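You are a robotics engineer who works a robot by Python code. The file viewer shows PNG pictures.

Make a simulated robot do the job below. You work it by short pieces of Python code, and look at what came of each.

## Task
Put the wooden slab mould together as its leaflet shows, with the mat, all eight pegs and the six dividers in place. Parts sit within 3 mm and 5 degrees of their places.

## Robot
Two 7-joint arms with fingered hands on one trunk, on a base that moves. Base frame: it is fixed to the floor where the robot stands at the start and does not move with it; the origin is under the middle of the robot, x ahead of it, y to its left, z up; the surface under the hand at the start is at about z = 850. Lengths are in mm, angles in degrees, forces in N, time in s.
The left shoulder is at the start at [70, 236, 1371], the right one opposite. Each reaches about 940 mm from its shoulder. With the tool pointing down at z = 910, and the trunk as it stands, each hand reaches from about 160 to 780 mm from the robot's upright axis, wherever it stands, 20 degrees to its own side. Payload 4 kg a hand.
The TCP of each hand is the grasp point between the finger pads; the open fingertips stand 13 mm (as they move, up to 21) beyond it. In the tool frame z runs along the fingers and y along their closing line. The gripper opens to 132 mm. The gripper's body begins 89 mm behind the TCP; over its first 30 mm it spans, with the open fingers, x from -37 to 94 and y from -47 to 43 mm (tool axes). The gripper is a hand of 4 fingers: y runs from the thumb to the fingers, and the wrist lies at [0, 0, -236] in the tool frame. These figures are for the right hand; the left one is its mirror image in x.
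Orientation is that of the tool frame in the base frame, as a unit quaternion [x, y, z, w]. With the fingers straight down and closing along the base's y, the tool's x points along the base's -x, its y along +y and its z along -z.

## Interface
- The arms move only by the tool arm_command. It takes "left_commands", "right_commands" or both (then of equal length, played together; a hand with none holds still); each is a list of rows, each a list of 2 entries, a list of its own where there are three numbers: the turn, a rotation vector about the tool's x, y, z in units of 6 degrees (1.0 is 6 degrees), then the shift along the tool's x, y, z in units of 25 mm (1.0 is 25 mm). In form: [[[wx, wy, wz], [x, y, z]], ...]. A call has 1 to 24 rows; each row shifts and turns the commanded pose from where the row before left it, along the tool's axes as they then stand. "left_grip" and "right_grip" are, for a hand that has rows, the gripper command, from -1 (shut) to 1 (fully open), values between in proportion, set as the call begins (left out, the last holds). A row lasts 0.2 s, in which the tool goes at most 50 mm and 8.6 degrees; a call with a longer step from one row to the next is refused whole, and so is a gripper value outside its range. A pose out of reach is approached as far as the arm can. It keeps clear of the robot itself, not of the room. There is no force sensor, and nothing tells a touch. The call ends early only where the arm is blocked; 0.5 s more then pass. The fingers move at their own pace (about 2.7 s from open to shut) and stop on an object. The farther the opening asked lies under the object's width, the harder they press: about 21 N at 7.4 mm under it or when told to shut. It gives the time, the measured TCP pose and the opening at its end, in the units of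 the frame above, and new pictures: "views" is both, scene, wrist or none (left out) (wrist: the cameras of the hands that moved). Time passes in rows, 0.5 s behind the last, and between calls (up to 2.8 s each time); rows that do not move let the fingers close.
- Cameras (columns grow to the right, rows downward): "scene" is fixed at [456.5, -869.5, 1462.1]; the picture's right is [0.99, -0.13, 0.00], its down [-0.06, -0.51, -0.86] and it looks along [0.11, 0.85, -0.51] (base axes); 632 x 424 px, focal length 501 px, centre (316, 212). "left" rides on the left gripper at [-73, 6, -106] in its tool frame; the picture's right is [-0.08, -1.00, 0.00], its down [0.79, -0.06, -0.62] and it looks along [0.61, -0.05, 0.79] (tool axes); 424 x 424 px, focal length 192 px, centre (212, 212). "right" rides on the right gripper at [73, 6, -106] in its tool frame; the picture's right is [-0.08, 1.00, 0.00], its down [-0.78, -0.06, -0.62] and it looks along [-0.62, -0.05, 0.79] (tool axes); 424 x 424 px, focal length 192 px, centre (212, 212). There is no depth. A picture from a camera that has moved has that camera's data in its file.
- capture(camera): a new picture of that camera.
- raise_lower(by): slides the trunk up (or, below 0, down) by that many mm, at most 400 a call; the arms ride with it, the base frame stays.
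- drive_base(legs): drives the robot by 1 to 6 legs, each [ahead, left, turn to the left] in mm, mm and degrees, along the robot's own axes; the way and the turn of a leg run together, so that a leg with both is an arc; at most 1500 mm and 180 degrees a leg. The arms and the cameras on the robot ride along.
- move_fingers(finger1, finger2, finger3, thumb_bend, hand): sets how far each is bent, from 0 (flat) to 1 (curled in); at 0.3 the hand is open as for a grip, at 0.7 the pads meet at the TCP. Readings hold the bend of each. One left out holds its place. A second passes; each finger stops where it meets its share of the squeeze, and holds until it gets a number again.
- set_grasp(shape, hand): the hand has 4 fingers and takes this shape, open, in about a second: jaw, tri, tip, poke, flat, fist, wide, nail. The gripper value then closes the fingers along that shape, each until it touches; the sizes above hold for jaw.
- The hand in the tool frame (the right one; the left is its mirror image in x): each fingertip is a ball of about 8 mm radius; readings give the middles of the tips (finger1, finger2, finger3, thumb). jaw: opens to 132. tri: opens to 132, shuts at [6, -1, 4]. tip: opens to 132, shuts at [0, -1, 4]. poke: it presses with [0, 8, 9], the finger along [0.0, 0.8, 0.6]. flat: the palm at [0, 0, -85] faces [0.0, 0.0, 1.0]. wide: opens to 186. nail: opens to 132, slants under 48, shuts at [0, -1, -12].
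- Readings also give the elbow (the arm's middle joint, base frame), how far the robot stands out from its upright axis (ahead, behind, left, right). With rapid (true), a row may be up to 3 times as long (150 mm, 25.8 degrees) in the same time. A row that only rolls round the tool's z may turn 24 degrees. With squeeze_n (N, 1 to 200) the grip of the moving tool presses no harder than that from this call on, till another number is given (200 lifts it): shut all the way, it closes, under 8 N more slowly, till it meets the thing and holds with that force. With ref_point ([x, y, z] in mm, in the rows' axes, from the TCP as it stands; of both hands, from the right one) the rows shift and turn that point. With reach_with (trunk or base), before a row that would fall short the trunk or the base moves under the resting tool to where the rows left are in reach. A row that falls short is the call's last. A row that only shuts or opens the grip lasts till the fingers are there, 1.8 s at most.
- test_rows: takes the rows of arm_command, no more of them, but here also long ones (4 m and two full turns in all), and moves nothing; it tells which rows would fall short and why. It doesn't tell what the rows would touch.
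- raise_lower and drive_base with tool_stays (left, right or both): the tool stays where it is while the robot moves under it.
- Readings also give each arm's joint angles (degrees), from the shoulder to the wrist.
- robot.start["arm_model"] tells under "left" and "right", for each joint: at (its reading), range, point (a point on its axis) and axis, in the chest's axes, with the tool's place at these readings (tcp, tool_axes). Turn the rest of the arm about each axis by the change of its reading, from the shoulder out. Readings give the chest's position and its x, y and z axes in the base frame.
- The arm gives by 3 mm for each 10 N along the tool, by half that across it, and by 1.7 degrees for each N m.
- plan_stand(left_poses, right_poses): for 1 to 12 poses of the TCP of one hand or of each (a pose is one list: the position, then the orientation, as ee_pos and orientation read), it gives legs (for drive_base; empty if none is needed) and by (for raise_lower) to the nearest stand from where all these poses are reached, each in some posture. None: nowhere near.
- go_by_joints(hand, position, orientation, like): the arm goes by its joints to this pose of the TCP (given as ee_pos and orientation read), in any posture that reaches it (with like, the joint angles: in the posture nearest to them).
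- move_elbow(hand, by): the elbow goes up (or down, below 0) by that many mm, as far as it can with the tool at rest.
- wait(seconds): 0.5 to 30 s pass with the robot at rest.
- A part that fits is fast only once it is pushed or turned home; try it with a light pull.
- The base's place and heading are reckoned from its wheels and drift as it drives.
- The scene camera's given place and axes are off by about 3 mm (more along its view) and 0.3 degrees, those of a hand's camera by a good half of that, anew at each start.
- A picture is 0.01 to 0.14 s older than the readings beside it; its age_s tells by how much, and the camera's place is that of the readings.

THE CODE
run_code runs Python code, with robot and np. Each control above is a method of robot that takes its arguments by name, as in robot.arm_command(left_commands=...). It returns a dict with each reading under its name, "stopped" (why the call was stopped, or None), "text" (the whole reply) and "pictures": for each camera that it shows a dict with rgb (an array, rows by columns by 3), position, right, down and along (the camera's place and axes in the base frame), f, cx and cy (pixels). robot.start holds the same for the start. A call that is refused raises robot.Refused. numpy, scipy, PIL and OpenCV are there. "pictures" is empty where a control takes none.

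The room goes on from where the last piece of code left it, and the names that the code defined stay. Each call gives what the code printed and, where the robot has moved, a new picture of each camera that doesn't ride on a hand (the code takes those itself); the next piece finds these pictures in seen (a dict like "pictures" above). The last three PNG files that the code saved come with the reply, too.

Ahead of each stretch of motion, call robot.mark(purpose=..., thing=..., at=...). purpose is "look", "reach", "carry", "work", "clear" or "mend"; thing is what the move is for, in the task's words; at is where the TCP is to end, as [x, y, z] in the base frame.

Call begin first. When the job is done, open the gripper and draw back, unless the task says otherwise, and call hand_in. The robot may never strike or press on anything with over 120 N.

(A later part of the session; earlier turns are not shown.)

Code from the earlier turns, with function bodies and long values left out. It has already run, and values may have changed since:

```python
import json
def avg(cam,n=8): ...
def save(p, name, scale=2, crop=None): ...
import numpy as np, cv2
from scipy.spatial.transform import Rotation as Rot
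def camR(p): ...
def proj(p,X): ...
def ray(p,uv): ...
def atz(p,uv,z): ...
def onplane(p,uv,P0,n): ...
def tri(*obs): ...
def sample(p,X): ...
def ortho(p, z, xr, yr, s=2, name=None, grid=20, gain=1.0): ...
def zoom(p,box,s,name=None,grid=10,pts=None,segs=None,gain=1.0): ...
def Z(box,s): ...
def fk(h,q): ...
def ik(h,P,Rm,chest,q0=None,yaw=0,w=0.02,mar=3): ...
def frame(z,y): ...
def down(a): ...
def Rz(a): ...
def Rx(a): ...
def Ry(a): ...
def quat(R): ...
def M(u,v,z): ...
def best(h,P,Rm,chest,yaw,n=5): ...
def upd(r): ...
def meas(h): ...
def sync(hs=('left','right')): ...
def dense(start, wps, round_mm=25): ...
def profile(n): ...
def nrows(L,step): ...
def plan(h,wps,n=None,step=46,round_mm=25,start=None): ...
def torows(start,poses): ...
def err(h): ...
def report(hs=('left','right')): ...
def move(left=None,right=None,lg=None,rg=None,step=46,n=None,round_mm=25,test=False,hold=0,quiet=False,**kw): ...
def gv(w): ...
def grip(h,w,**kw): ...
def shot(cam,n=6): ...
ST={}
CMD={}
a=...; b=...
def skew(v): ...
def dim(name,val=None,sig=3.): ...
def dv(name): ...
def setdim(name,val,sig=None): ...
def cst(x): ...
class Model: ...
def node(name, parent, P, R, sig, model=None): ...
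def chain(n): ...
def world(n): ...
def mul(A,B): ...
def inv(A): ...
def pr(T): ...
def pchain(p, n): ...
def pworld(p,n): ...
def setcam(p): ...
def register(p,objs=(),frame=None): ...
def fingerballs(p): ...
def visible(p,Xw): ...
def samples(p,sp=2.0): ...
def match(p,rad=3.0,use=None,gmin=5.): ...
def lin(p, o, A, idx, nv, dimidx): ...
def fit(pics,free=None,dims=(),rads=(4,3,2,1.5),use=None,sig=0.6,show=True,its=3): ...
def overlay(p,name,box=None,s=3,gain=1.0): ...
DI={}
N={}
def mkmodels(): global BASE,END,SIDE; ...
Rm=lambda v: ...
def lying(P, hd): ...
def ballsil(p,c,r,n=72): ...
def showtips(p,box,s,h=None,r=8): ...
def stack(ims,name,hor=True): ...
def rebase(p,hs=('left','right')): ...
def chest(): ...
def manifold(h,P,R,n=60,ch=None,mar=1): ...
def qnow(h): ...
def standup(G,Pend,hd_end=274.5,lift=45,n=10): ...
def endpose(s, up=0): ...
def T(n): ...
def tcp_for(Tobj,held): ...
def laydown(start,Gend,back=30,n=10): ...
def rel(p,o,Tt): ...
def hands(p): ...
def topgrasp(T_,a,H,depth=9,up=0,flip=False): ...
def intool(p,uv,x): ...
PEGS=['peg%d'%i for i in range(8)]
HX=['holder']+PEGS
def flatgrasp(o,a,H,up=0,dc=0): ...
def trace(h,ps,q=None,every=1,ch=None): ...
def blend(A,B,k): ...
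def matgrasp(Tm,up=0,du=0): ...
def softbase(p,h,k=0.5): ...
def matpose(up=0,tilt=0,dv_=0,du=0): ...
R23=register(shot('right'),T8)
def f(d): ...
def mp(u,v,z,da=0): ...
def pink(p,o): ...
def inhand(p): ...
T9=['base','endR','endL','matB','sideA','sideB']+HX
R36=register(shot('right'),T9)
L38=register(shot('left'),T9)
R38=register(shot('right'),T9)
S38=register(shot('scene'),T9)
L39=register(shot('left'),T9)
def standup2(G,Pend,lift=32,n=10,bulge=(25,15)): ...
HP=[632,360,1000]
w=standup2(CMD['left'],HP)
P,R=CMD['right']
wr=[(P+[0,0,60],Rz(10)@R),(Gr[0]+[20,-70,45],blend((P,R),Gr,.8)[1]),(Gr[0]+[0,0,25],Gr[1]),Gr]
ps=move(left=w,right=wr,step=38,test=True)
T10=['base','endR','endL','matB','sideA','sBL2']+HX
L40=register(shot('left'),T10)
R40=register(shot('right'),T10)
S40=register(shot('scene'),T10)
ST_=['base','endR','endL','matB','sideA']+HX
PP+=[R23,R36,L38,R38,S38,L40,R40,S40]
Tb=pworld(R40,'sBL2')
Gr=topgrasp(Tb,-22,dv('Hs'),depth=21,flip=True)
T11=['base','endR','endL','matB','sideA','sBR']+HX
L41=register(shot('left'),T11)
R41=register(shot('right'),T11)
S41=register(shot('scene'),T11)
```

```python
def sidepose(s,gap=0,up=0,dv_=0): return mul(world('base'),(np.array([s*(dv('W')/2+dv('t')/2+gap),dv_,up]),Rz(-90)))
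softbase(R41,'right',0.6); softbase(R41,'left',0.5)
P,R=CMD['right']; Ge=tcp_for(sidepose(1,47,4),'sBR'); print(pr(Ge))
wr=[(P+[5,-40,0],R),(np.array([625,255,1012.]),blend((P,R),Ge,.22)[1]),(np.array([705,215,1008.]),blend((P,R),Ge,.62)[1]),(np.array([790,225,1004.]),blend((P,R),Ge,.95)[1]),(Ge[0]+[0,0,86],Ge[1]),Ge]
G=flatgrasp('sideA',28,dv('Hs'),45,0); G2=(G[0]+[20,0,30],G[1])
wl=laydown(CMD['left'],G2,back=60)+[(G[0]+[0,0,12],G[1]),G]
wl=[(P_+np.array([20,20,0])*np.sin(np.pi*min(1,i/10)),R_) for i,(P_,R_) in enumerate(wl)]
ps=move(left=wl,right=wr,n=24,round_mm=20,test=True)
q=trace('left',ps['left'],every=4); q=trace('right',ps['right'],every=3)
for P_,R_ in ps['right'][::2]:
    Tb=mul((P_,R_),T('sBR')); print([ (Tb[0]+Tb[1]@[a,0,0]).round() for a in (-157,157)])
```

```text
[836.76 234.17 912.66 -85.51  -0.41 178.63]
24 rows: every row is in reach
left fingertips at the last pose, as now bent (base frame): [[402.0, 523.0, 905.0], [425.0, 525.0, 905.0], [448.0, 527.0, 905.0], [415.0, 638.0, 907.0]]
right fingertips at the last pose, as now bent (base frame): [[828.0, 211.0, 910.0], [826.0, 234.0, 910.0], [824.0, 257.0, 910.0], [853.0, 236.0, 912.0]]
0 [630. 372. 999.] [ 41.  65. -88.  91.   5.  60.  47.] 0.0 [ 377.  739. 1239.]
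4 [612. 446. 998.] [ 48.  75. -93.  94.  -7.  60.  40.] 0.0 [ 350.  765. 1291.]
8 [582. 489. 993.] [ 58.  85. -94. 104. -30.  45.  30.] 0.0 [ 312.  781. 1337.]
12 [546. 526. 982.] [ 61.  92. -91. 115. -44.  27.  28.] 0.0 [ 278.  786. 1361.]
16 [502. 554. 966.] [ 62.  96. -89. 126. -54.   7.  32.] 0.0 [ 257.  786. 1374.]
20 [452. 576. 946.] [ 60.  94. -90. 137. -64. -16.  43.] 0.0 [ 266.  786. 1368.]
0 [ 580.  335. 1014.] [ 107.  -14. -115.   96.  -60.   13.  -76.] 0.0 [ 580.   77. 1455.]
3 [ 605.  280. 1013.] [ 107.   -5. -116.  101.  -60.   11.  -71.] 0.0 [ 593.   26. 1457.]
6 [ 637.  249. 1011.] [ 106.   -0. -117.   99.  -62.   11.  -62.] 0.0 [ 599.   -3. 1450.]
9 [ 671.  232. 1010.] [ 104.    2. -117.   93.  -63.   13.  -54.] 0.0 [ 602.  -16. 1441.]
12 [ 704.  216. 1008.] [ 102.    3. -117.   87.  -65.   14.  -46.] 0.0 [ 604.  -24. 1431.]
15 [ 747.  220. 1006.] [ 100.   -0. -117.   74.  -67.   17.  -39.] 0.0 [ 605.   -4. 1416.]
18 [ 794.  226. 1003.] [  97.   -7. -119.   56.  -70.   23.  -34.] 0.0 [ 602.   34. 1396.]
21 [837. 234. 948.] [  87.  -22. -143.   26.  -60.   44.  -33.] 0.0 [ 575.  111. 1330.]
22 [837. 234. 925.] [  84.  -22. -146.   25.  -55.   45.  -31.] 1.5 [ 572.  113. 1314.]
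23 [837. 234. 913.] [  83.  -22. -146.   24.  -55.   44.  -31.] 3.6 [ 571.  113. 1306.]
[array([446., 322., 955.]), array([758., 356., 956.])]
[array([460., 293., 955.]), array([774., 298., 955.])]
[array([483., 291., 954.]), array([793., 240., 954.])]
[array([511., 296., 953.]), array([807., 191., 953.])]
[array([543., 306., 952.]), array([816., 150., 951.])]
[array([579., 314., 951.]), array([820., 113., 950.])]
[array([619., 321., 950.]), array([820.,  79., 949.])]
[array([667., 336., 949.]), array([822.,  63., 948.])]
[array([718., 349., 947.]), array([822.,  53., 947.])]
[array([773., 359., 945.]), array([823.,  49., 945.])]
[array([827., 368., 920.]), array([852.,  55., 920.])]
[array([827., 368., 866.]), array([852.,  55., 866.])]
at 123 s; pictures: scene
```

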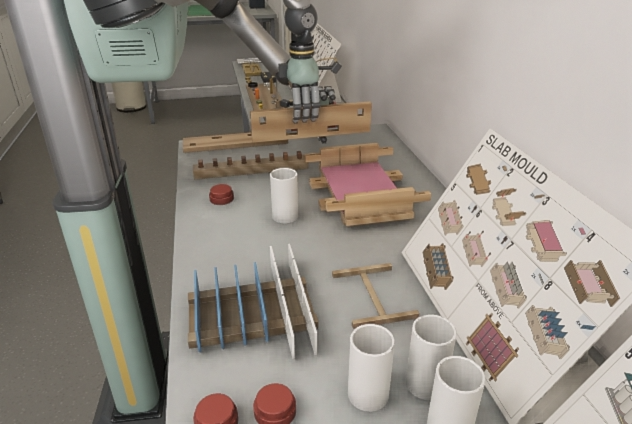

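```python
robot.mark(purpose='carry',thing='first side board',at=Ge[0].round().tolist())
r=upd(robot.drive_base(legs=[[0,0,9]])); print(ST['robot x, y, heading'],ST['chest position'],r['stopped'])
node('odo2',None,[0,0,0],np.eye(3),[4,4,0,0,0,.5]); ODO='odo2'
_reg=register
def reg(cam,objs,n=6): return _reg(shot(cam,n),objs,ODO)
def meas(h): return mul(T(ODO),(np.array(ST[h+'_ee_pos'],float), Rot.from_quat(ST[h+'_orientation']).as_matrix()))
L42=reg('left',T11); R42=reg('right',T11); S42=reg('scene',T11)
fit([L42,R42],free=['odo2'],rads=(8,6,4,3,2),use=ST_,show=False)
fit([L42,R42,S42],free=['odo2','sBR']+hands(L42),rads=(3,2,1.5))
rebase(R42)
stack([overlay(L42,None,None,2),overlay(R42,None,None,2)],'a.png')
def chest(): return np.array(ST['chest position'],float)
def yaw(): return ST['robot x, y, heading'][2]
def trace(h,ps,q=None,every=1):
    q=qnow(h) if q is None else q
    for i,(P,R) in enumerate(ps):
        q,e=ik(h,P,R,chest(),q,yaw=yaw(),mar=1)
        if i%every==0 or e>0.5 or i==len(ps)-1: print(i,P.round(),q.round(),round(e,1))
    return q
P,R=CMD['right']; Ge=tcp_for(sidepose(1,47,4),'sBR')
wr=[(P+R@[5,50,0],R),(np.array([625,265,1012.]),blend((P,R),Ge,.3)[1]),(np.array([705,220,1008.]),blend((P,R),Ge,.66)[1]),(np.array([790,225,1004.]),blend((P,R),Ge,.95)[1]),(Ge[0]+[0,0,86],Ge[1]),Ge]
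wl=laydown(CMD['left'],G2,back=60)+[(G[0]+[0,0,12],G[1]),G]
wl=[(P_+np.array([20,0,0])*np.sin(np.pi*min(1,i/10)),R_) for i,(P_,R_) in enumerate(wl)]
ps=move(left=wl,right=wr,n=24,round_mm=20,test=True)
q=trace('left',ps['left'],every=4); q=trace('right',ps['right'],every=3)
for P_,R_ in ps['right'][::2]:
    Tb=mul((P_,R_),T('sBR')); print([ (Tb[0]+Tb[1]@[a,0,0]).round() for a in (-157,157)])
```

```text
[189.8, 199.8, 9.1] [196.4, 202.8, 1369.4] None
pics [(82, 'l', 971, 0.15), (83, 'r', 829, 0.15), (84, 's', 837, 0.18)]
odo2           [-0.09 -0.5  -0.   -0.11  0.    0.  ] d [-0.09 -0.5  -0.    0.    0.   -0.11] sd [0.73 0.92 0.   0.   0.   0.08]
sBR            [  22.15   -2.33   59.06   -0.01   -0.72 -178.43] d [ 0.15 -1.03  0.65  1.57 -0.72 -0.  ] sd [0.15 0.16 0.21 0.12 0.08 0.03]
left@123.90    [601.74 425.97 998.72  13.55  -0.34  90.26] d [-0.13  0.67  0.28  0.09  0.01 -0.03] sd [0.51 0.5  0.13 0.05 0.05 0.07]
right@123.90   [ 551.92  403.23 1013.91   14.91   -0.59 -179.7 ] d [ 0.13 -0.69 -0.53  0.07 -0.03  0.02] sd [0.51 0.5  0.2  0.04 0.07 0.07]
24 rows: every row is in reach
left fingertips at the last pose, as now bent (base frame): [[399.0, 524.0, 903.0], [422.0, 526.0, 904.0], [445.0, 528.0, 904.0], [412.0, 640.0, 905.0]]
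right fingertips at the last pose, as now bent (base frame): [[825.0, 213.0, 909.0], [823.0, 236.0, 909.0], [821.0, 259.0, 908.0], [850.0, 238.0, 910.0]]
0 [600. 435. 999.] [ 41.  65. -88.  91.   4.  60.  47.] 0.0
4 [578. 494. 998.] [ 51.  73. -94.  94.  -9.  59.  40.] 0.0
8 [557. 515. 993.] [ 62.  80. -96. 104. -31.  43.  31.] 0.0
12 [528. 535. 982.] [ 68.  83. -94. 114. -47.  25.  30.] 0.0
16 [492. 555. 966.] [ 71.  84. -93. 124. -59.   6.  35.] 0.0
20 [450. 576. 946.] [ 71.  80. -96. 133. -70. -15.  45.] 0.0
23 [418. 581. 910.] [  66.   79. -100.  134.  -67.  -26.   45.] 0.0
0 [ 557.  390. 1014.] [ 107.  -13. -115.   96.  -60.   13.  -76.] 0.0
3 [ 588.  325. 1013.] [ 107.   -3. -116.  104.  -60.   10.  -70.] 0.0
6 [ 619.  275. 1012.] [ 107.    6. -118.  107.  -61.    9.  -60.] 0.0
9 [ 654.  248. 1011.] [ 106.   10. -118.  104.  -63.    9.  -51.] 0.0
12 [ 691.  228. 1009.] [ 104.   13. -119.   99.  -64.   11.  -42.] 0.0
15 [ 736.  222. 1007.] [ 102.   13. -118.   89.  -66.   13.  -34.] 0.0
18 [ 785.  225. 1004.] [ 100.    9. -118.   74.  -68.   17.  -27.] 0.0
21 [837. 235. 952.] [  92.   -0. -125.   50.  -65.   24.  -31.] 0.0
23 [837. 235. 913.] [  87.   -3. -127.   45.  -62.   24.  -32.] 0.0
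[array([427., 358., 955.]), array([730., 438., 955.])]
[array([446., 320., 955.]), array([755., 376., 954.])]
[array([464., 312., 955.]), array([778., 308., 953.])]
[array([488., 305., 954.]), array([795., 241., 952.])]
[array([519., 310., 954.]), array([808., 187., 951.])]
[array([556., 318., 952.]), array([816., 142., 950.])]
[array([598., 324., 951.]), array([819., 101., 948.])]
[array([646., 333., 949.]), array([820.,  72., 947.])]
[array([702., 347., 948.]), array([822.,  57., 946.])]
[array([759., 357., 946.]), array([821.,  49., 945.])]
[array([826., 368., 925.]), array([851.,  55., 925.])]
[array([827., 368., 867.]), array([852.,  55., 867.])]
at 124 s; pictures: scene, a.png
```

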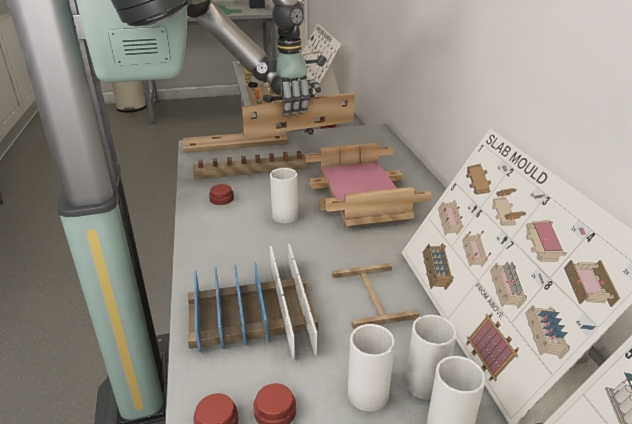

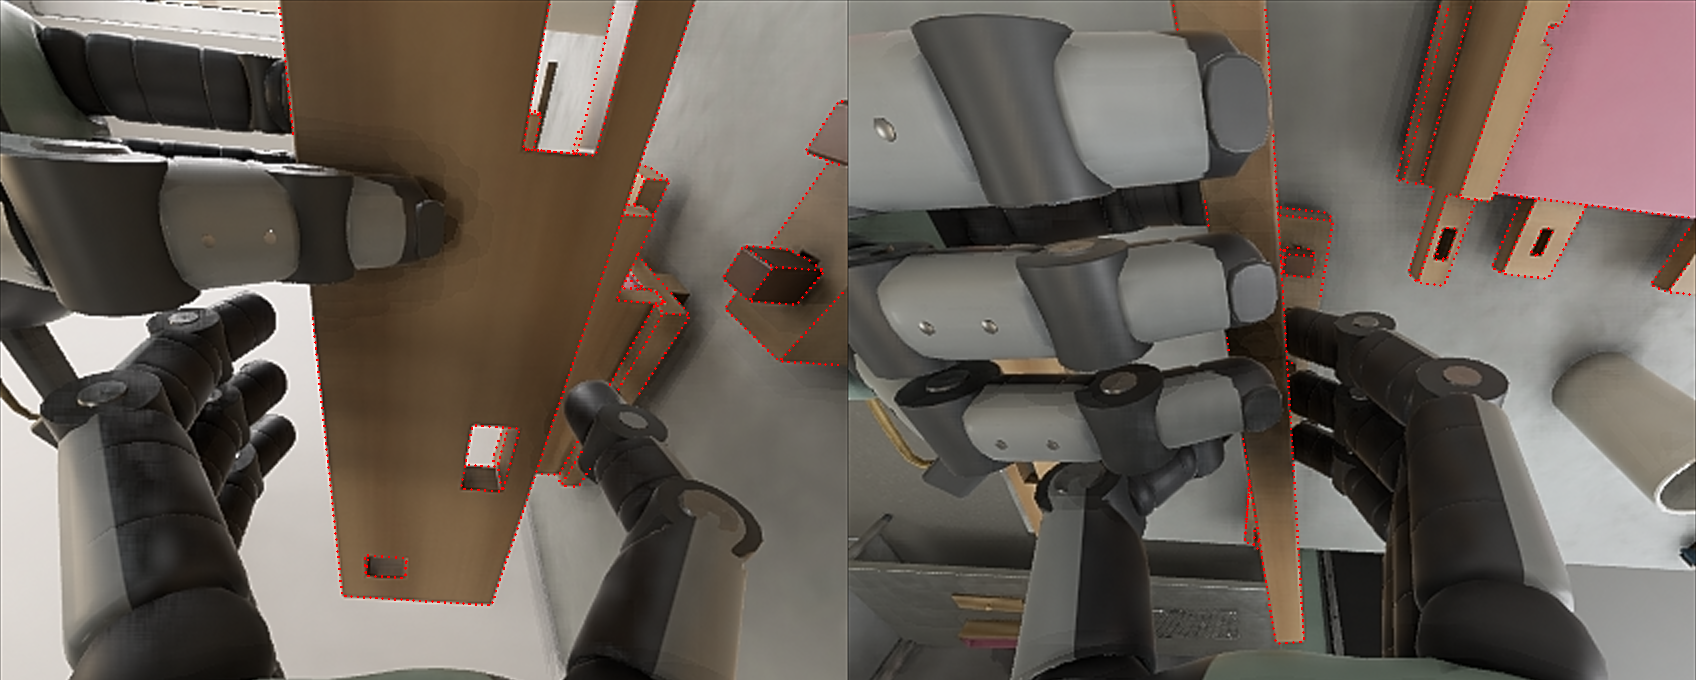

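```python
import re,time
def truecmd(n=10,hs=('left','right')):
    obs={h:[] for h in hs}; rg=np.random.default_rng(1)
    for i in range(n):
        d=rg.normal(size=3); d*=400/np.linalg.norm(d)*(i>0); w=np.array([0,0,rg.uniform(-170,170)])*(i>0)
        if i%2==0 and i>0: d=-dprev+rg.uniform(-1,1,3)
        dprev=d
        tx=robot.test_rows(**{h+'_commands':[[(w/6).tolist(),(d/25).tolist()]] for h in hs})['text']
        for h in hs:
            m=re.search(h+r' fingertips at the last pose[^:]*: (\[\[.*?\]\])',tx)
            if m: obs[h].append((d,Rot.from_rotvec(np.radians(w)).as_matrix(),np.array(json.loads(m.group(1)))))
    out={}
    for h in hs:
        tp=np.array(ST[h+'_fingertips']); A=np.vstack([d+tp@Rw.T for d,Rw,_ in obs[h]]); B=np.vstack([o[2] for o in obs[h]])
        Rr,_=Rot.align_vectors(B-B.mean(0),A-A.mean(0)); Rr=Rr.as_matrix(); P=B.mean(0)-Rr@A.mean(0)
        out[h]=(mul(T(ODO),(P,Rr)),np.std(B-(A@Rr.T+P)),len(obs[h]))
    return out
t0=time.time(); tc=truecmd(); print(time.time()-t0)
def diff(A,B): return np.r_[A[0]-B[0],np.degrees(Rot.from_matrix(A[1]@B[1].T).as_rotvec())]
for h in tc: print(h,tc[h][1:],'actual - command',diff(pworld(R42,h),tc[h][0]),'reading - command',diff(meas(h),tc[h][0]))
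```

```text
11.72677230834961
left (np.float64(0.5289399278382877), 10) actual - command [ 0.45 -0.42 -0.37  0.05  0.12 -0.06] reading - command [ 1.21 -2.29 -0.69 -0.08  0.08  0.04]
right (np.float64(0.41128818508049697), 10) actual - command [ 1.27 -0.19  0.12  0.07  0.05 -0.03] reading - command [ 1.25 -0.11  0.02 -0.08  0.12 -0.  ]
at 124 s; pictures: scene
```

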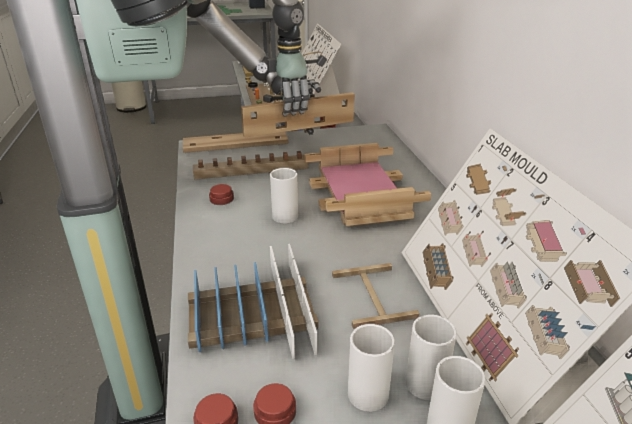

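```python
for h in tc: CMD[h]=tc[h][0]
Ge=tcp_for(sidepose(1,48,5),'sBR')
wr=wr[:-2]+[(Ge[0]+[0,0,85],Ge[1]),(Ge[0]+[0,0,30],Ge[1]),Ge]
robot.mark(purpose='carry',thing='first side board',at=tcp_for(sidepose(1),'sBR')[0].round().tolist())
move(left=wl,right=wr,n=24,round_mm=20)
node('sBR2','right',*T('sBR'),[.4,.3,.7,.4,1,.3],SIDE); T12=['base','endR','endL','matB','sideA','sBR2']+HX
L43=reg('left',T12); R43=reg('right',T12); S43=reg('scene',T12)
fit([L43,R43],free=hands(L43),rads=(4,2),use=ST_,show=False)
fit([L43,R43,S43],free=['sBR2']+hands(L43),rads=(4,3,2,1.5))
print('rel',rel(R43,'sBR2',sidepose(1)))
tc=truecmd(6)
for h in tc: print(h,'actual - command',diff(pworld(R43,h),tc[h][0]),'mine - command',diff(CMD[h],tc[h][0]))
stack([overlay(R43,None,None,2.3),overlay(S43,None,(300,115,455,235),6)],'a.png')
```

```text
left pos [418.46 583.48 911.5 ] err [0.05 2.41 1.84] rot [-0.12  0.22  0.31] w 96.7 q [68, 80, -101, 135, -68, -25, 47]
right pos [836.17 234.15 913.7 ] err [-1.57 -0.53 -0.47] rot [-0.18 -0.09 -0.18] w 12.3 q [88, -1, -124, 47, -64, 21, -32]
pics [(85, 'l', 506, 0.11), (86, 'r', 632, 0.14), (87, 's', 836, 0.2)]
sBR2           [  22.12   -2.24   57.68    0.25   -1.75 -178.46] d [-0.03  0.09 -1.38 -0.02 -1.02  0.26] sd [0.38 0.25 0.21 0.18 0.21 0.03]
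left@129.90    [417.57 584.61 912.27   5.54   0.32 179.9 ] d [-1.06  0.53  0.63  0.    0.05  0.08] sd [0.09 0.07 0.08 0.05 0.05 0.03]
right@129.90   [836.78 236.9  914.91 -85.59  -0.7  178.48] d [ 0.46  1.33  0.25  0.18  0.06 -0.04] sd [0.08 0.07 0.14 0.07 0.05 0.04]
rel [-0.18 47.31  7.11  0.03  1.04 -0.52]
left actual - command [ 0.14  2.76  2.05 -0.11  0.34  0.33] mine - command [-0.08  0.55 -0.56  0.02  0.03 -0.03]
right actual - command [-0.94  0.18  0.96  0.   -0.08 -0.19] mine - command [-0.35  0.11  0.23 -0.03 -0.04  0.05]
at 130 s; pictures: scene, a.png
```

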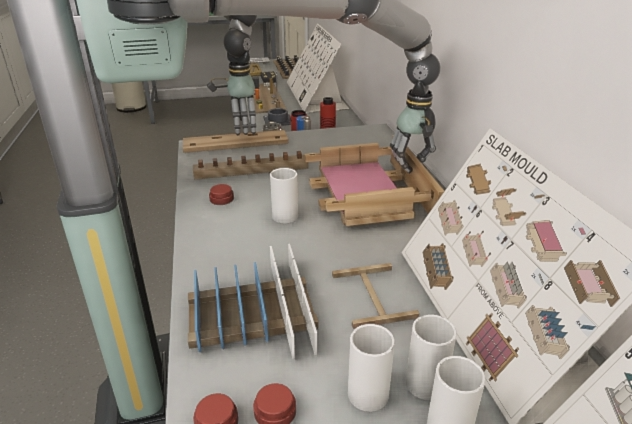

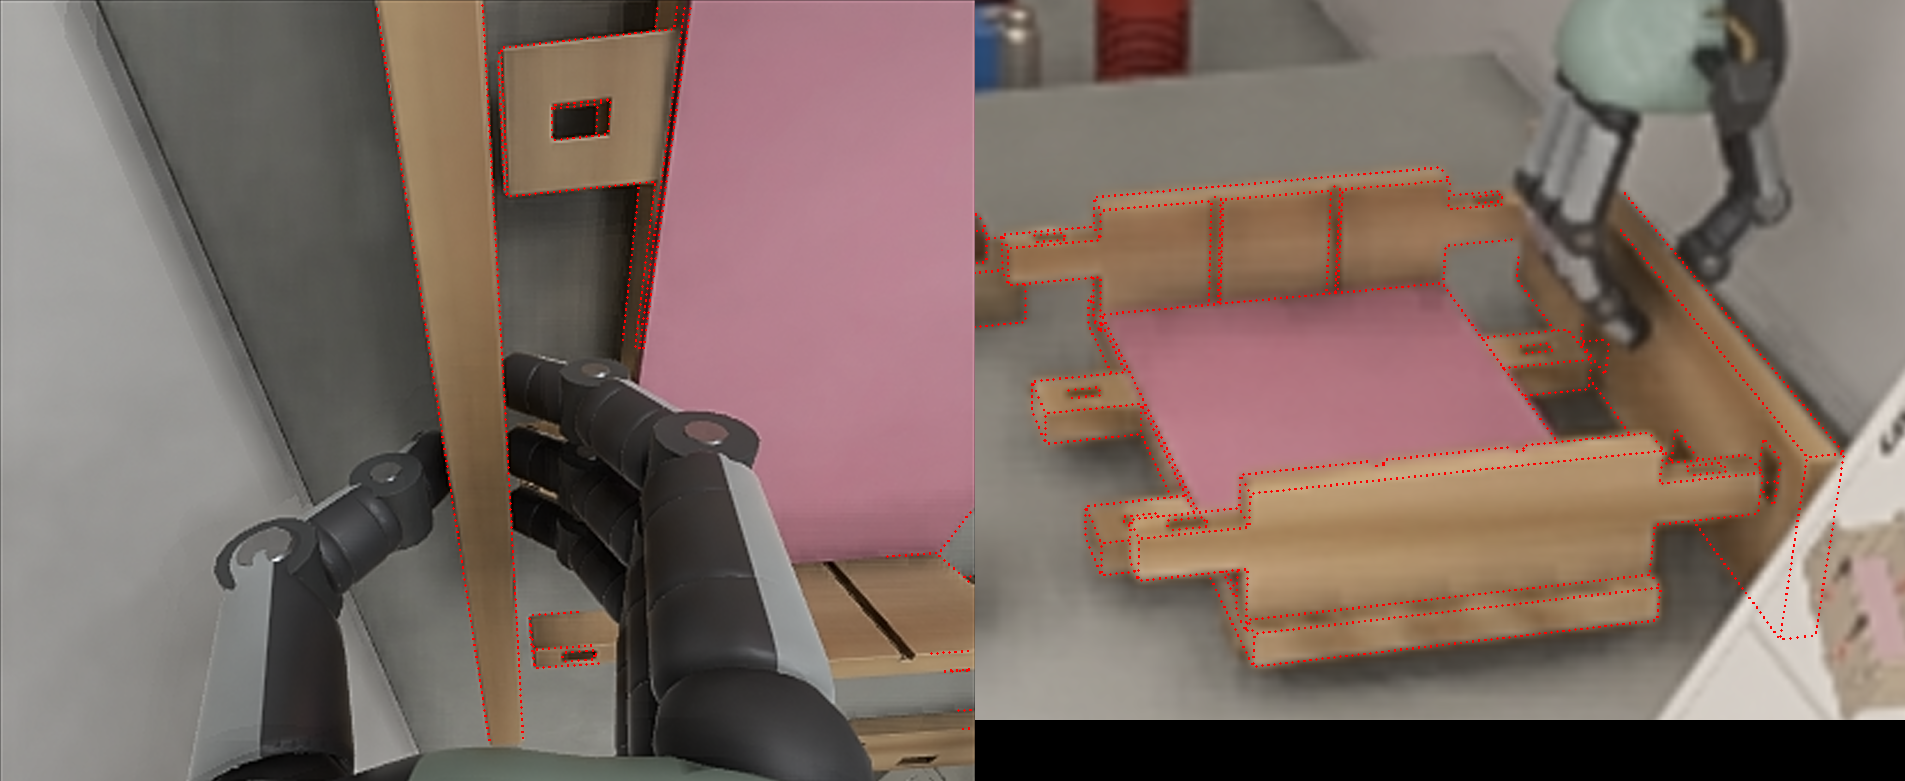

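```python
stack([zoom(p,(185,225,245,345),8,grid=10,gain=1.4) for p in (R41,R42,R43)],'a.png')
stack([zoom(R43,(150,0,300,130),6,grid=0),overlay(R43,None,(150,0,300,130),6)],'b.png')
stack([zoom(S43,(380,135,455,225),11,grid=0,gain=1.3),overlay(S43,None,(380,135,455,225),11,gain=1.3)],'c.png')
print([ (proj(R43,pworld(R43,'sBR2')[0]+pworld(R43,'sBR2')[1]@[-157.1,b,79.4])) for b in (-7.2,7.2)],[ (proj(R42,pworld(R42,'sBR')[0]+pworld(R42,'sBR')[1]@[-157.1,b,79.4])) for b in (-7.2,7.2)])
```

```text
[array([227.65, 324.69]), array([213.31, 325.58])] [array([228.04, 320.86]), array([214.  , 321.78])]
at 130 s; pictures: a.png, b.png, c.png
```

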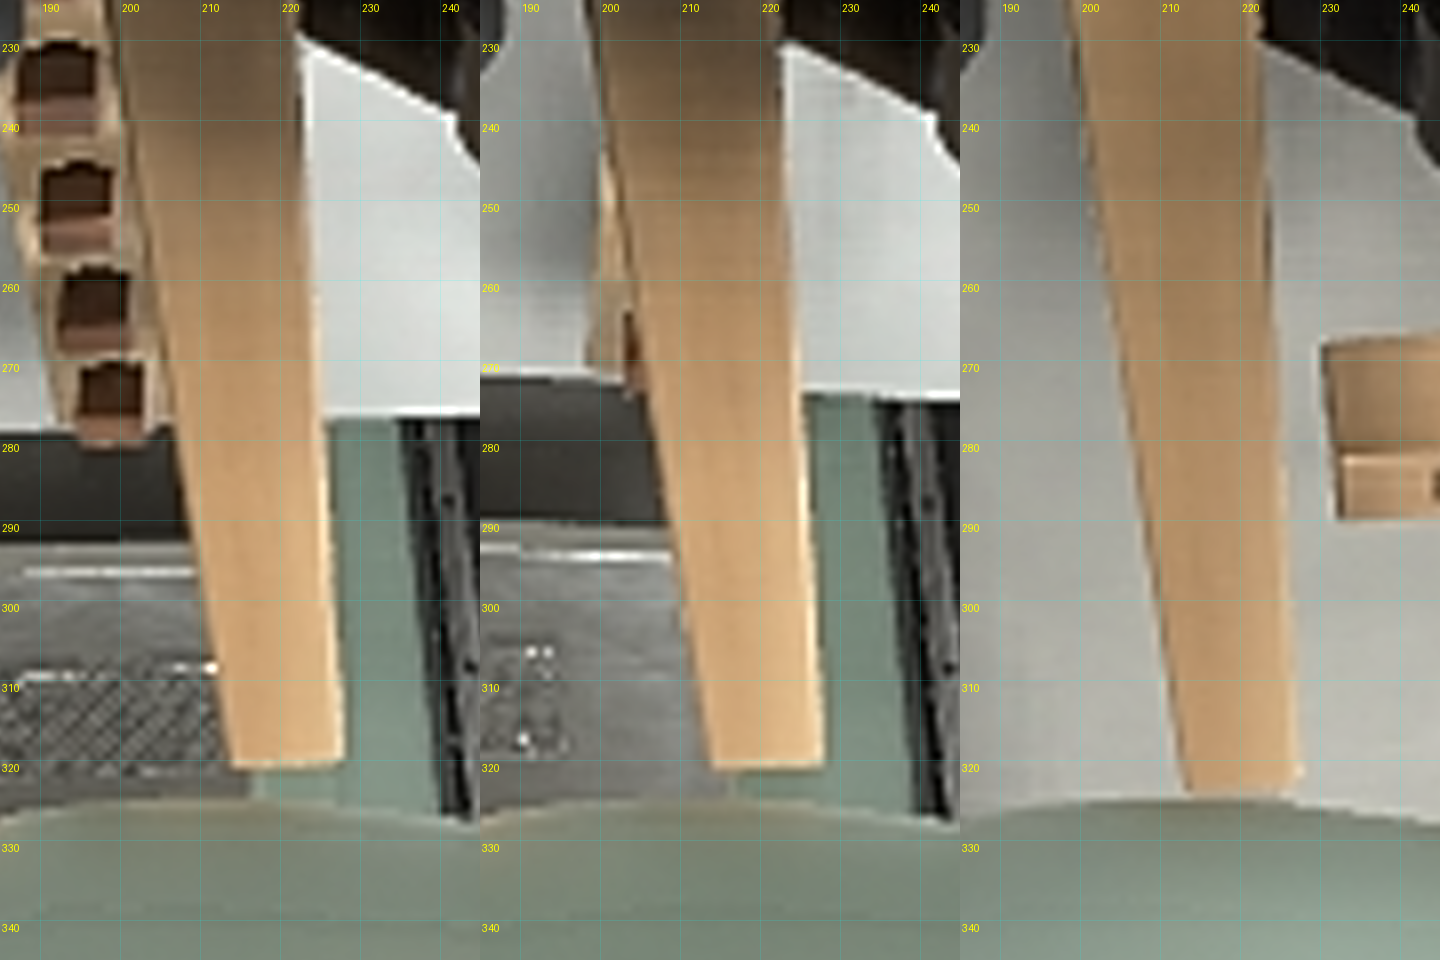

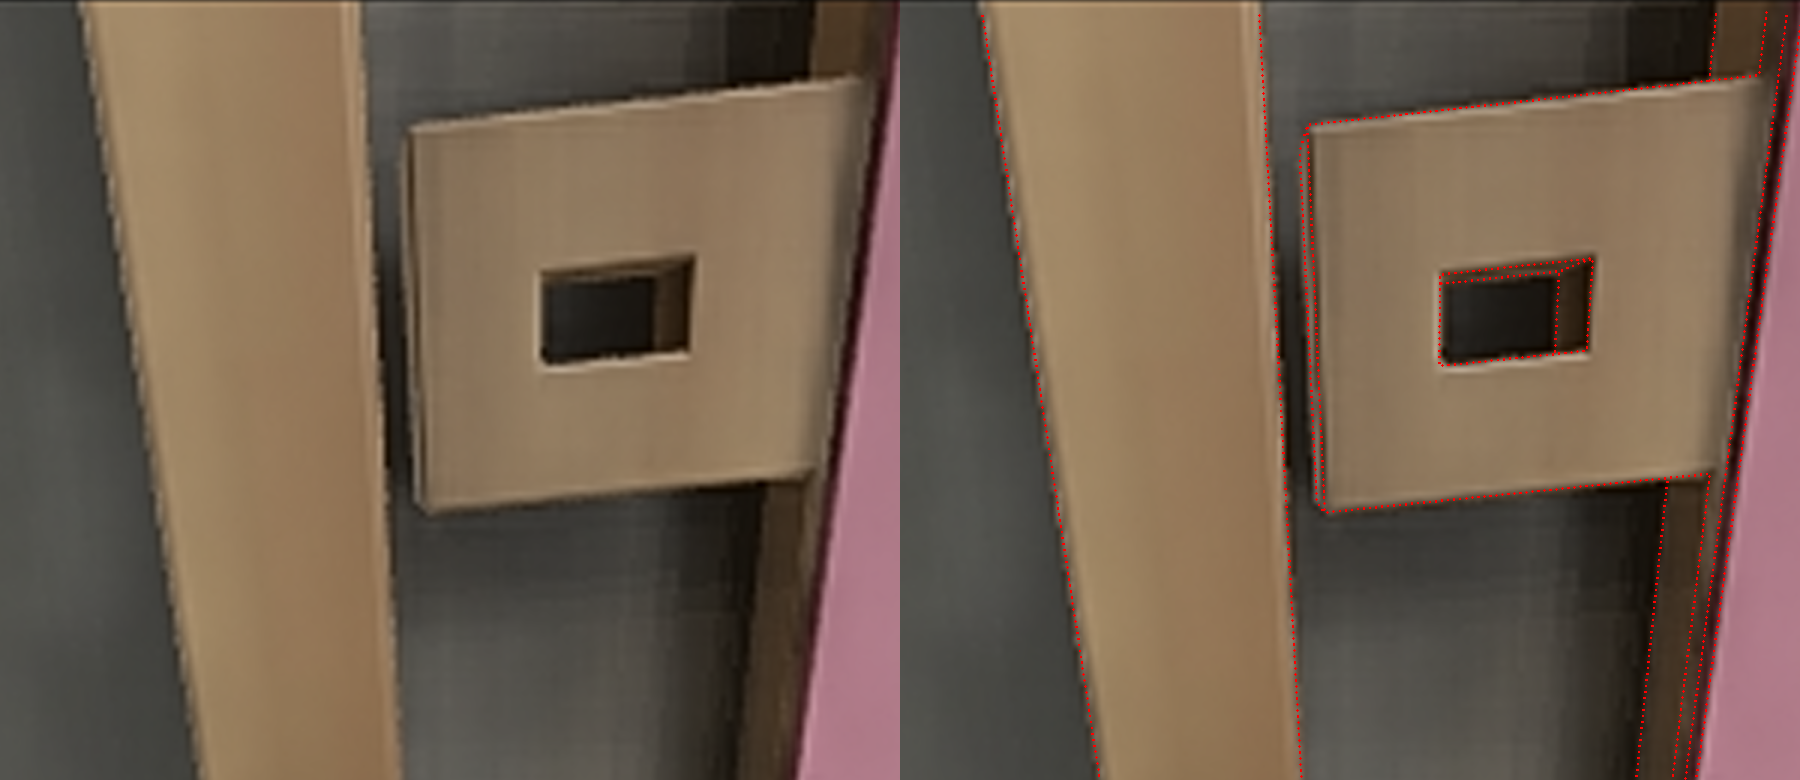

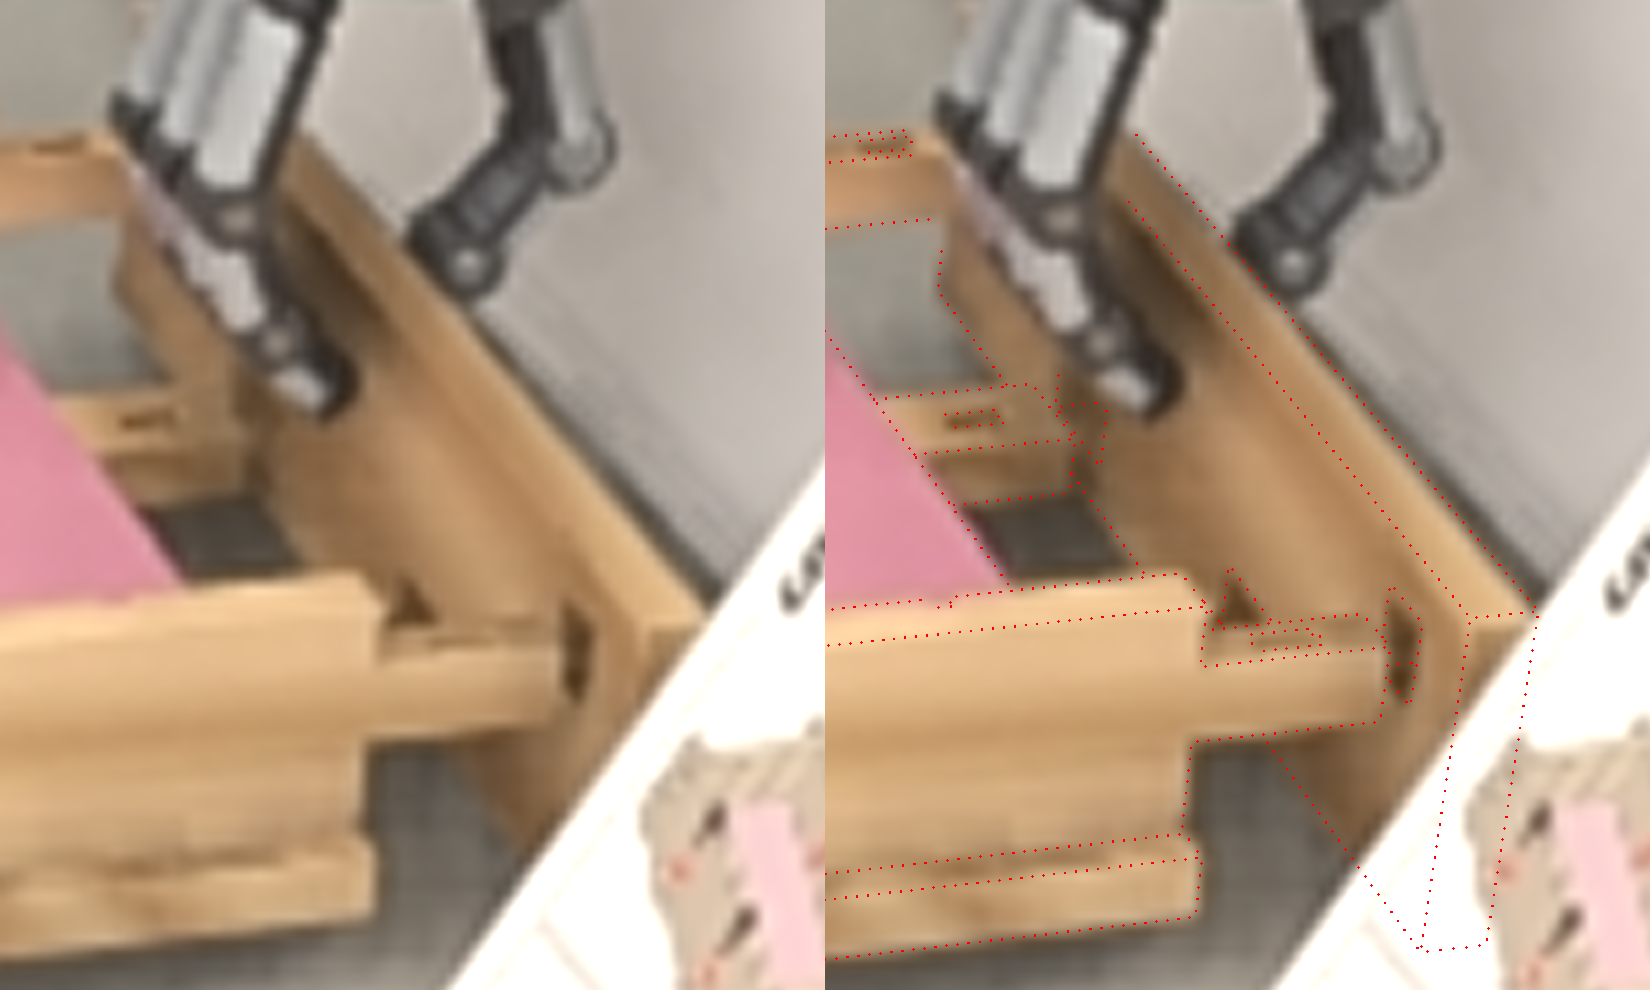

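```python
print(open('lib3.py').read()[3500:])
import inspect
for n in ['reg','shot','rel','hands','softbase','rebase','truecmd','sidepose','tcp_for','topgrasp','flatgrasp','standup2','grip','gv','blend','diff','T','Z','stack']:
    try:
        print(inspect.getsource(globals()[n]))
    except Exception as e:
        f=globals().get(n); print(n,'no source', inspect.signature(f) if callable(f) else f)
print({k:round(dv(k),2) for k in DI})
```

```text
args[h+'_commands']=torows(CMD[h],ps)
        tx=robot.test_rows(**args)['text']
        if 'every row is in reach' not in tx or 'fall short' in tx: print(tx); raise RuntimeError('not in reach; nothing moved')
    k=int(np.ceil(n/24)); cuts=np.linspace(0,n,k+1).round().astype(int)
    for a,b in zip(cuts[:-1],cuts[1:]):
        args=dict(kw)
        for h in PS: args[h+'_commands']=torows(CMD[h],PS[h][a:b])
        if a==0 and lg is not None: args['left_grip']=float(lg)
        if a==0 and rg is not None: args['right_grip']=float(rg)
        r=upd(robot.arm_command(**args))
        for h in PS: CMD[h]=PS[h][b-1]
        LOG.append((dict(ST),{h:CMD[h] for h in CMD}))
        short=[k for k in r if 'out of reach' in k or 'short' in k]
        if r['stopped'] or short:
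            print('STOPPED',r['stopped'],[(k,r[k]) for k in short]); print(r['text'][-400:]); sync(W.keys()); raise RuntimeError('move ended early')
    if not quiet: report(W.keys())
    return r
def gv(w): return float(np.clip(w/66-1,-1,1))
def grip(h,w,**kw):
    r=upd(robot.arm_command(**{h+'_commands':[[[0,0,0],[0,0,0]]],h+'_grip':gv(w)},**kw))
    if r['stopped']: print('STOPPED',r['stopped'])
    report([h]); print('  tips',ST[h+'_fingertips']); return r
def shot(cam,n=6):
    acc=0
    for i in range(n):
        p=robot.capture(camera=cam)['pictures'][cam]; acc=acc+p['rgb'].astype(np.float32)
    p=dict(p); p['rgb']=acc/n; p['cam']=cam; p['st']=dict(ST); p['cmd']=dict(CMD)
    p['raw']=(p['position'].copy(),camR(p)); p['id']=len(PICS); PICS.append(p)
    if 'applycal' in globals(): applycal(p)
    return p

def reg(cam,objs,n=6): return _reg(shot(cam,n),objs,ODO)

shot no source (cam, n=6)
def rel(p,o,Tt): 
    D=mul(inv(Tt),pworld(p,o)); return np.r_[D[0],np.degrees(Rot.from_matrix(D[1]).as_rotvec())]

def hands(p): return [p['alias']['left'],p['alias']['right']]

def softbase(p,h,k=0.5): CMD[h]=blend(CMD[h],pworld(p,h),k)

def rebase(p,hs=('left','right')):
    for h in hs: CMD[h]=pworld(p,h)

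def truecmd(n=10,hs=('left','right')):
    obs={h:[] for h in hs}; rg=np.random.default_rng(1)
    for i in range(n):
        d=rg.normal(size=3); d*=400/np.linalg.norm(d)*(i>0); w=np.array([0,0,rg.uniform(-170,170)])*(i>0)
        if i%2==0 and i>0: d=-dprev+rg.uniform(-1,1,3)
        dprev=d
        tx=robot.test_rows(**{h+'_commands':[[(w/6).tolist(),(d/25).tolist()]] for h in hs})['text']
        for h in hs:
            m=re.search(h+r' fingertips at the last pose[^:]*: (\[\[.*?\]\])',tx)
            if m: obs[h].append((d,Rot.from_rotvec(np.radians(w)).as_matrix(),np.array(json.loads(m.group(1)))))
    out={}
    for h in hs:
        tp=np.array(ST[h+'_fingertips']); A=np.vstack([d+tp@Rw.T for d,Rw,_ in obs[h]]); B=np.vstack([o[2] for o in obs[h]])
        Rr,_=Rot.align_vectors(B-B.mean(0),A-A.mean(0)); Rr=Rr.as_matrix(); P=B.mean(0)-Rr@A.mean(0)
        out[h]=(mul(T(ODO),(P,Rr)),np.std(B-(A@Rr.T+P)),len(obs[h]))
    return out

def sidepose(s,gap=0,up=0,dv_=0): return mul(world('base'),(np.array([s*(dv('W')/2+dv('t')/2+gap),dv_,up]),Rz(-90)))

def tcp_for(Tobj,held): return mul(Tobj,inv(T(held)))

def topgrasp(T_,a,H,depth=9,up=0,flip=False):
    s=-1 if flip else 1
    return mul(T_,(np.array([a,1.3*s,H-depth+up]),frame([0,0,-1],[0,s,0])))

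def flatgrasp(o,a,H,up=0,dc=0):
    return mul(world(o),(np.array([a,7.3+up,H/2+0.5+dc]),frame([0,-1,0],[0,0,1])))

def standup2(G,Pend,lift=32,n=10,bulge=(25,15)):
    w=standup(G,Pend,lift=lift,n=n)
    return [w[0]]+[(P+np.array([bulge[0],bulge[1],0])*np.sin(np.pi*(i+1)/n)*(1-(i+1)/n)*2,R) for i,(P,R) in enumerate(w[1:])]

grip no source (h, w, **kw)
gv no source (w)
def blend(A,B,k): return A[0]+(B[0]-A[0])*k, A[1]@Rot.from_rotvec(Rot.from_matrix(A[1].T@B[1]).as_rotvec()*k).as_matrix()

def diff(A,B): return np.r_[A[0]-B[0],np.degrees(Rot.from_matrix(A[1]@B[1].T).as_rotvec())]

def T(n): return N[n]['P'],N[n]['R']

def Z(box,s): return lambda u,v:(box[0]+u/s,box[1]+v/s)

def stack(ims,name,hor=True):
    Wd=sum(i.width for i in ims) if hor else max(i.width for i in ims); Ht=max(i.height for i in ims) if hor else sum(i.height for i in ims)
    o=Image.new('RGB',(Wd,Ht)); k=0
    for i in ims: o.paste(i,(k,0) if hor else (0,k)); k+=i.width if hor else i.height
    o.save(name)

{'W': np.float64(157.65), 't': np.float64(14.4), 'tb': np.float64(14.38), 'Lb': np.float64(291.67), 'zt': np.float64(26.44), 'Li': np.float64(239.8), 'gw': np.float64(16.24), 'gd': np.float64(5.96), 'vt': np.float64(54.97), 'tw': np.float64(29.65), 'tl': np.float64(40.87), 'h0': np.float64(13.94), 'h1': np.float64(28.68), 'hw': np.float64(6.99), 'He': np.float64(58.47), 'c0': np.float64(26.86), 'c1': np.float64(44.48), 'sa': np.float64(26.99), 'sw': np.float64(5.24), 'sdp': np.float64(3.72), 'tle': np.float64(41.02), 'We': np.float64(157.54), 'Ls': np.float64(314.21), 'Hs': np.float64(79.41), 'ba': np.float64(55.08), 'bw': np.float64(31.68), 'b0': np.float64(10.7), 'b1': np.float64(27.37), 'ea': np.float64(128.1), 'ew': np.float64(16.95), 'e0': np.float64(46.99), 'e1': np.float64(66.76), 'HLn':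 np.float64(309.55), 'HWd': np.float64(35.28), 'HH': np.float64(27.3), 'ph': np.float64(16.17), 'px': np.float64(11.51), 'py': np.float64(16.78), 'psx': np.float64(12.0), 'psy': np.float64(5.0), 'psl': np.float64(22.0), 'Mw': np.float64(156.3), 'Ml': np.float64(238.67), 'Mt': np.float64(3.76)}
at 130 s; pictures: none, as the robot has not moved
```

```python
print(R43['objs'],S43['objs'],[ (p['id'],p['cam']) for p in T12] if isinstance(T12,list) else T12)
for k in ['sBR','sBR2','base','endR','endL','matB','sideA']: print(k,N[k]['parent'],pr(T(k)),N[k]['sig'])
a=overlay(R43,None,(0,0,424,424),2); b=overlay(S43,None,(330,130,530,300),4)
a.save('a.png'); b.save('b.png')
L44=shot('left'); zoom(L44,(0,0,424,424),2,'c.png',grid=0)
report()
```

```text
Traceback (most recent call last):
  File "code81", line 1, in <module>
    print(R43['objs'],S43['objs'],[ (p['id'],p['cam']) for p in T12] if isinstance(T12,list) else T12)
                                     ~^^^^^^
TypeError: string indices must be integers, not 'str'
at 130 s; pictures: none, as the robot has not moved
```

```python
print(R43['objs'],S43['objs'],T12)
for k in ['sBR','sBR2','base','endR','endL','matB','sideA']: print(k,N[k]['parent'],pr(T(k)),N[k]['sig'])
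a=overlay(R43,None,(0,0,424,424),2); b=overlay(S43,None,(380,100,600,300),4)
a.save('a.png'); b.save('b.png')
L44=shot('left'); zoom(L44,(0,0,424,424),2,'c.png',grid=0)
report()
```

```text
['base', 'endR', 'endL', 'matB', 'sideA', 'sBR2', 'holder', 'peg0', 'peg1', 'peg2', 'peg3', 'peg4', 'peg5', 'peg6', 'peg7'] ['base', 'endR', 'endL', 'matB', 'sideA', 'sBR2', 'holder', 'peg0', 'peg1', 'peg2', 'peg3', 'peg4', 'peg5', 'peg6', 'peg7'] ['base', 'endR', 'endL', 'matB', 'sideA', 'sBR2', 'holder', 'peg0', 'peg1', 'peg2', 'peg3', 'peg4', 'peg5', 'peg6', 'peg7']
sBR right [  22.15   -2.33   59.06   -0.01   -0.72 -178.43] [3. 3. 3. 4. 4. 4.]
sBR2 right [  22.12   -2.24   57.68    0.25   -1.75 -178.46] [0.4 0.3 0.7 0.4 1.  0.3]
base table [706.66 201.32   0.     4.53   0.    -0.  ] [10. 10.  0.  0.  0.  3.]
endR base [  -0.32 -128.07   20.97   -0.08    0.01   -0.01] [1.   1.   0.3  0.15 0.1  0.6 ]
endL base [  0.02 127.99  20.99 179.78   0.06  -0.26] [1.   1.   0.3  0.15 0.1  0.6 ]
matB base [-0.82 -0.06 26.5  -0.2  -0.04 -0.05] [2.  2.  0.3 0.1 0.1 2. ]
sideA table [386.97 618.64   7.     5.08   0.    90.  ] [10. 10.  0.  0.  0.  3.]
left pos [418.46 583.48 911.5 ] err [0.05 2.41 1.84] rot [-0.12  0.22  0.31] w 96.7 q [68, 80, -101, 135, -68, -25, 47]
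right pos [836.17 234.15 913.7 ] err [-1.57 -0.53 -0.47] rot [-0.18 -0.09 -0.18] w 12.3 q [88, -1, -124, 47, -64, 21, -32]
at 130 s; pictures: a.png, b.png, c.png
```

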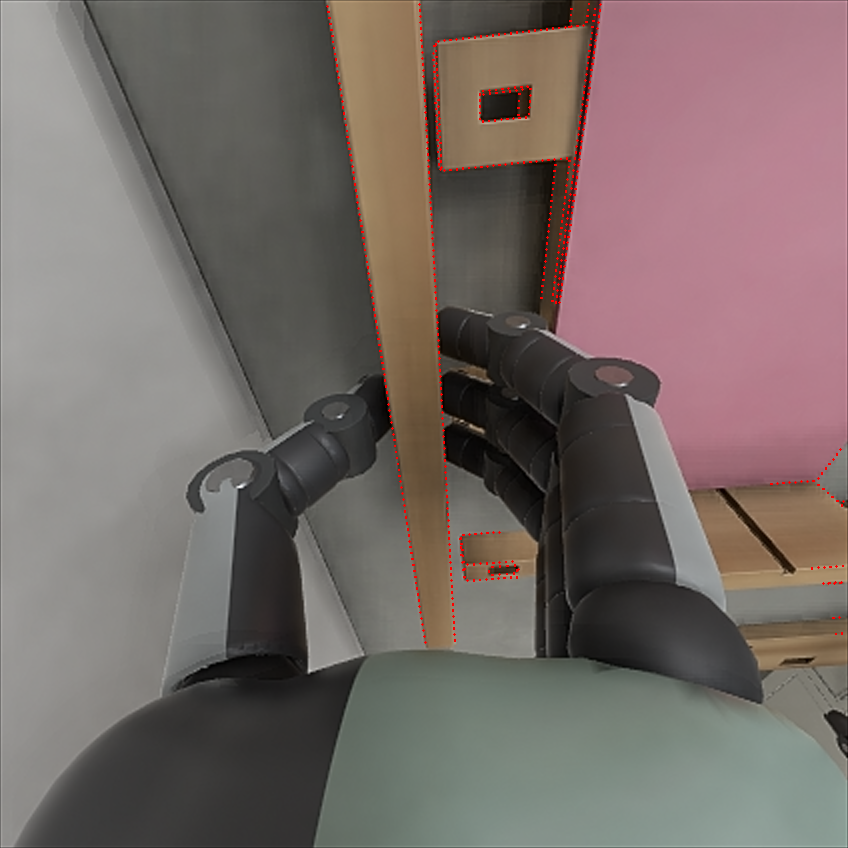

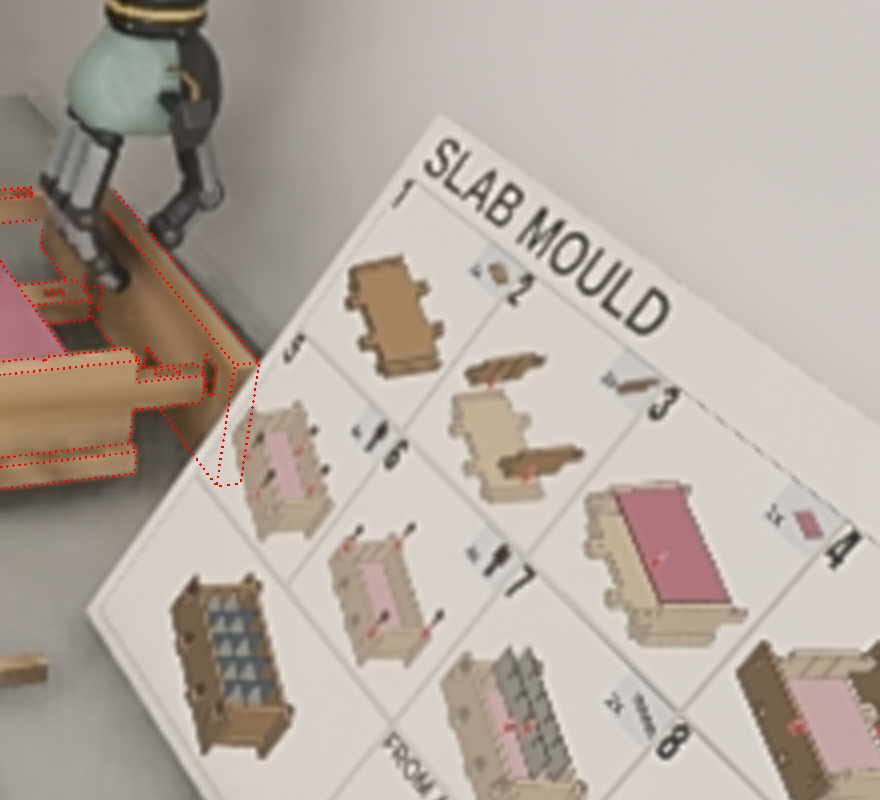

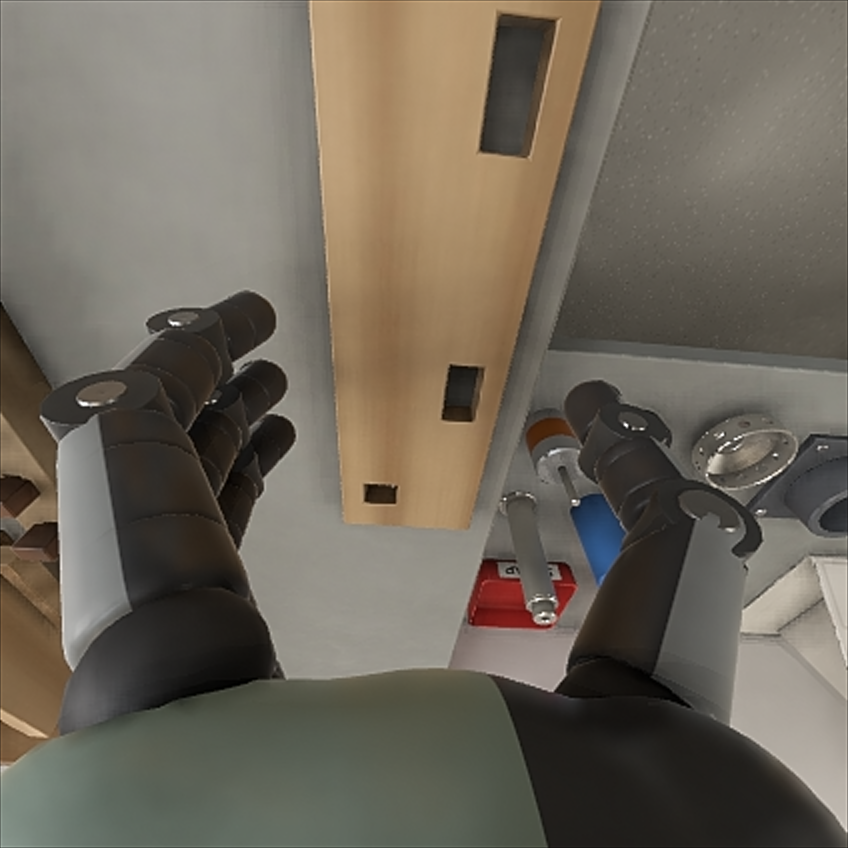

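```python
def cerr(p,h): return diff(pworld(p,h),p['cmd'][h])
def aim(Td,e,k=0.5):
    return Td[0]-k*e[:3], Rot.from_rotvec(-k*np.radians(e[3:])).as_matrix()@Td[1]
e=cerr(R43,'right'); print('cmd err',e)
P_,R_=T('sBR2'); node('sBR3','right',[22.13,-2.28,59.1],R_,[0.4,0.3,0.5,0.4,1.0,0.3],N['sBR2']['model'])
Td=tcp_for(sidepose(1,46,0),'sBR3'); tg=aim(Td,e,0.5)
print(diff(tg,CMD['right']))
robot.mark(purpose='carry',thing='side board',at=tg[0].tolist())
move(right=[tg],n=3)
OB=ST_+['sBR3']
R45=reg('right',OB); S45=reg('scene',OB)
fit([R45,S45],free=['sBR3']+hands(R45),show=True)
print(rel(R45,'sBR3',sidepose(1)), cerr(R45,'right'))
overlay(R45,'a.png',(100,0,424,340),3); overlay(S45,'b.png',(370,120,470,240),8)
```

```text
cmd err [-0.59  0.07  0.73  0.03 -0.04 -0.24]
[-1.86  0.81 -5.74 -1.02 -0.08  0.4 ]
right pos [835.78 236.35 909.4 ] err [-0.1   0.86  0.97] rot [ 0.02  0.29 -0.09] w 12.3 q [87, -3, -125, 44, -64, 22, -33]
pics [(89, 'r', 683, 0.18), (90, 's', 827, 0.2)]
sBR3           [  22.09   -2.19   57.69    0.19   -1.37 -178.41] d [-0.04  0.09 -1.41  0.04  0.38 -0.06] sd [0.38 0.24 0.22 0.18 0.22 0.03]
left@130.90    [417.2  584.9  911.5    5.39   0.23 179.9 ] d [0. 0. 0. 0. 0. 0.] sd [1.   1.   1.   0.15 0.15 0.15]
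right@130.90   [834.87 238.58 909.27 -85.06  -1.72 178.14] d [-0.45 -0.05 -0.95  0.07 -0.01 -0.02] sd [0.08 0.07 0.12 0.07 0.05 0.04]
[-1.03 45.37  1.87 -0.27 -0.36  0.07] [-0.63  0.94  0.83  0.01  0.29 -0.12]
at 131 s; pictures: scene, a.png, b.png
```

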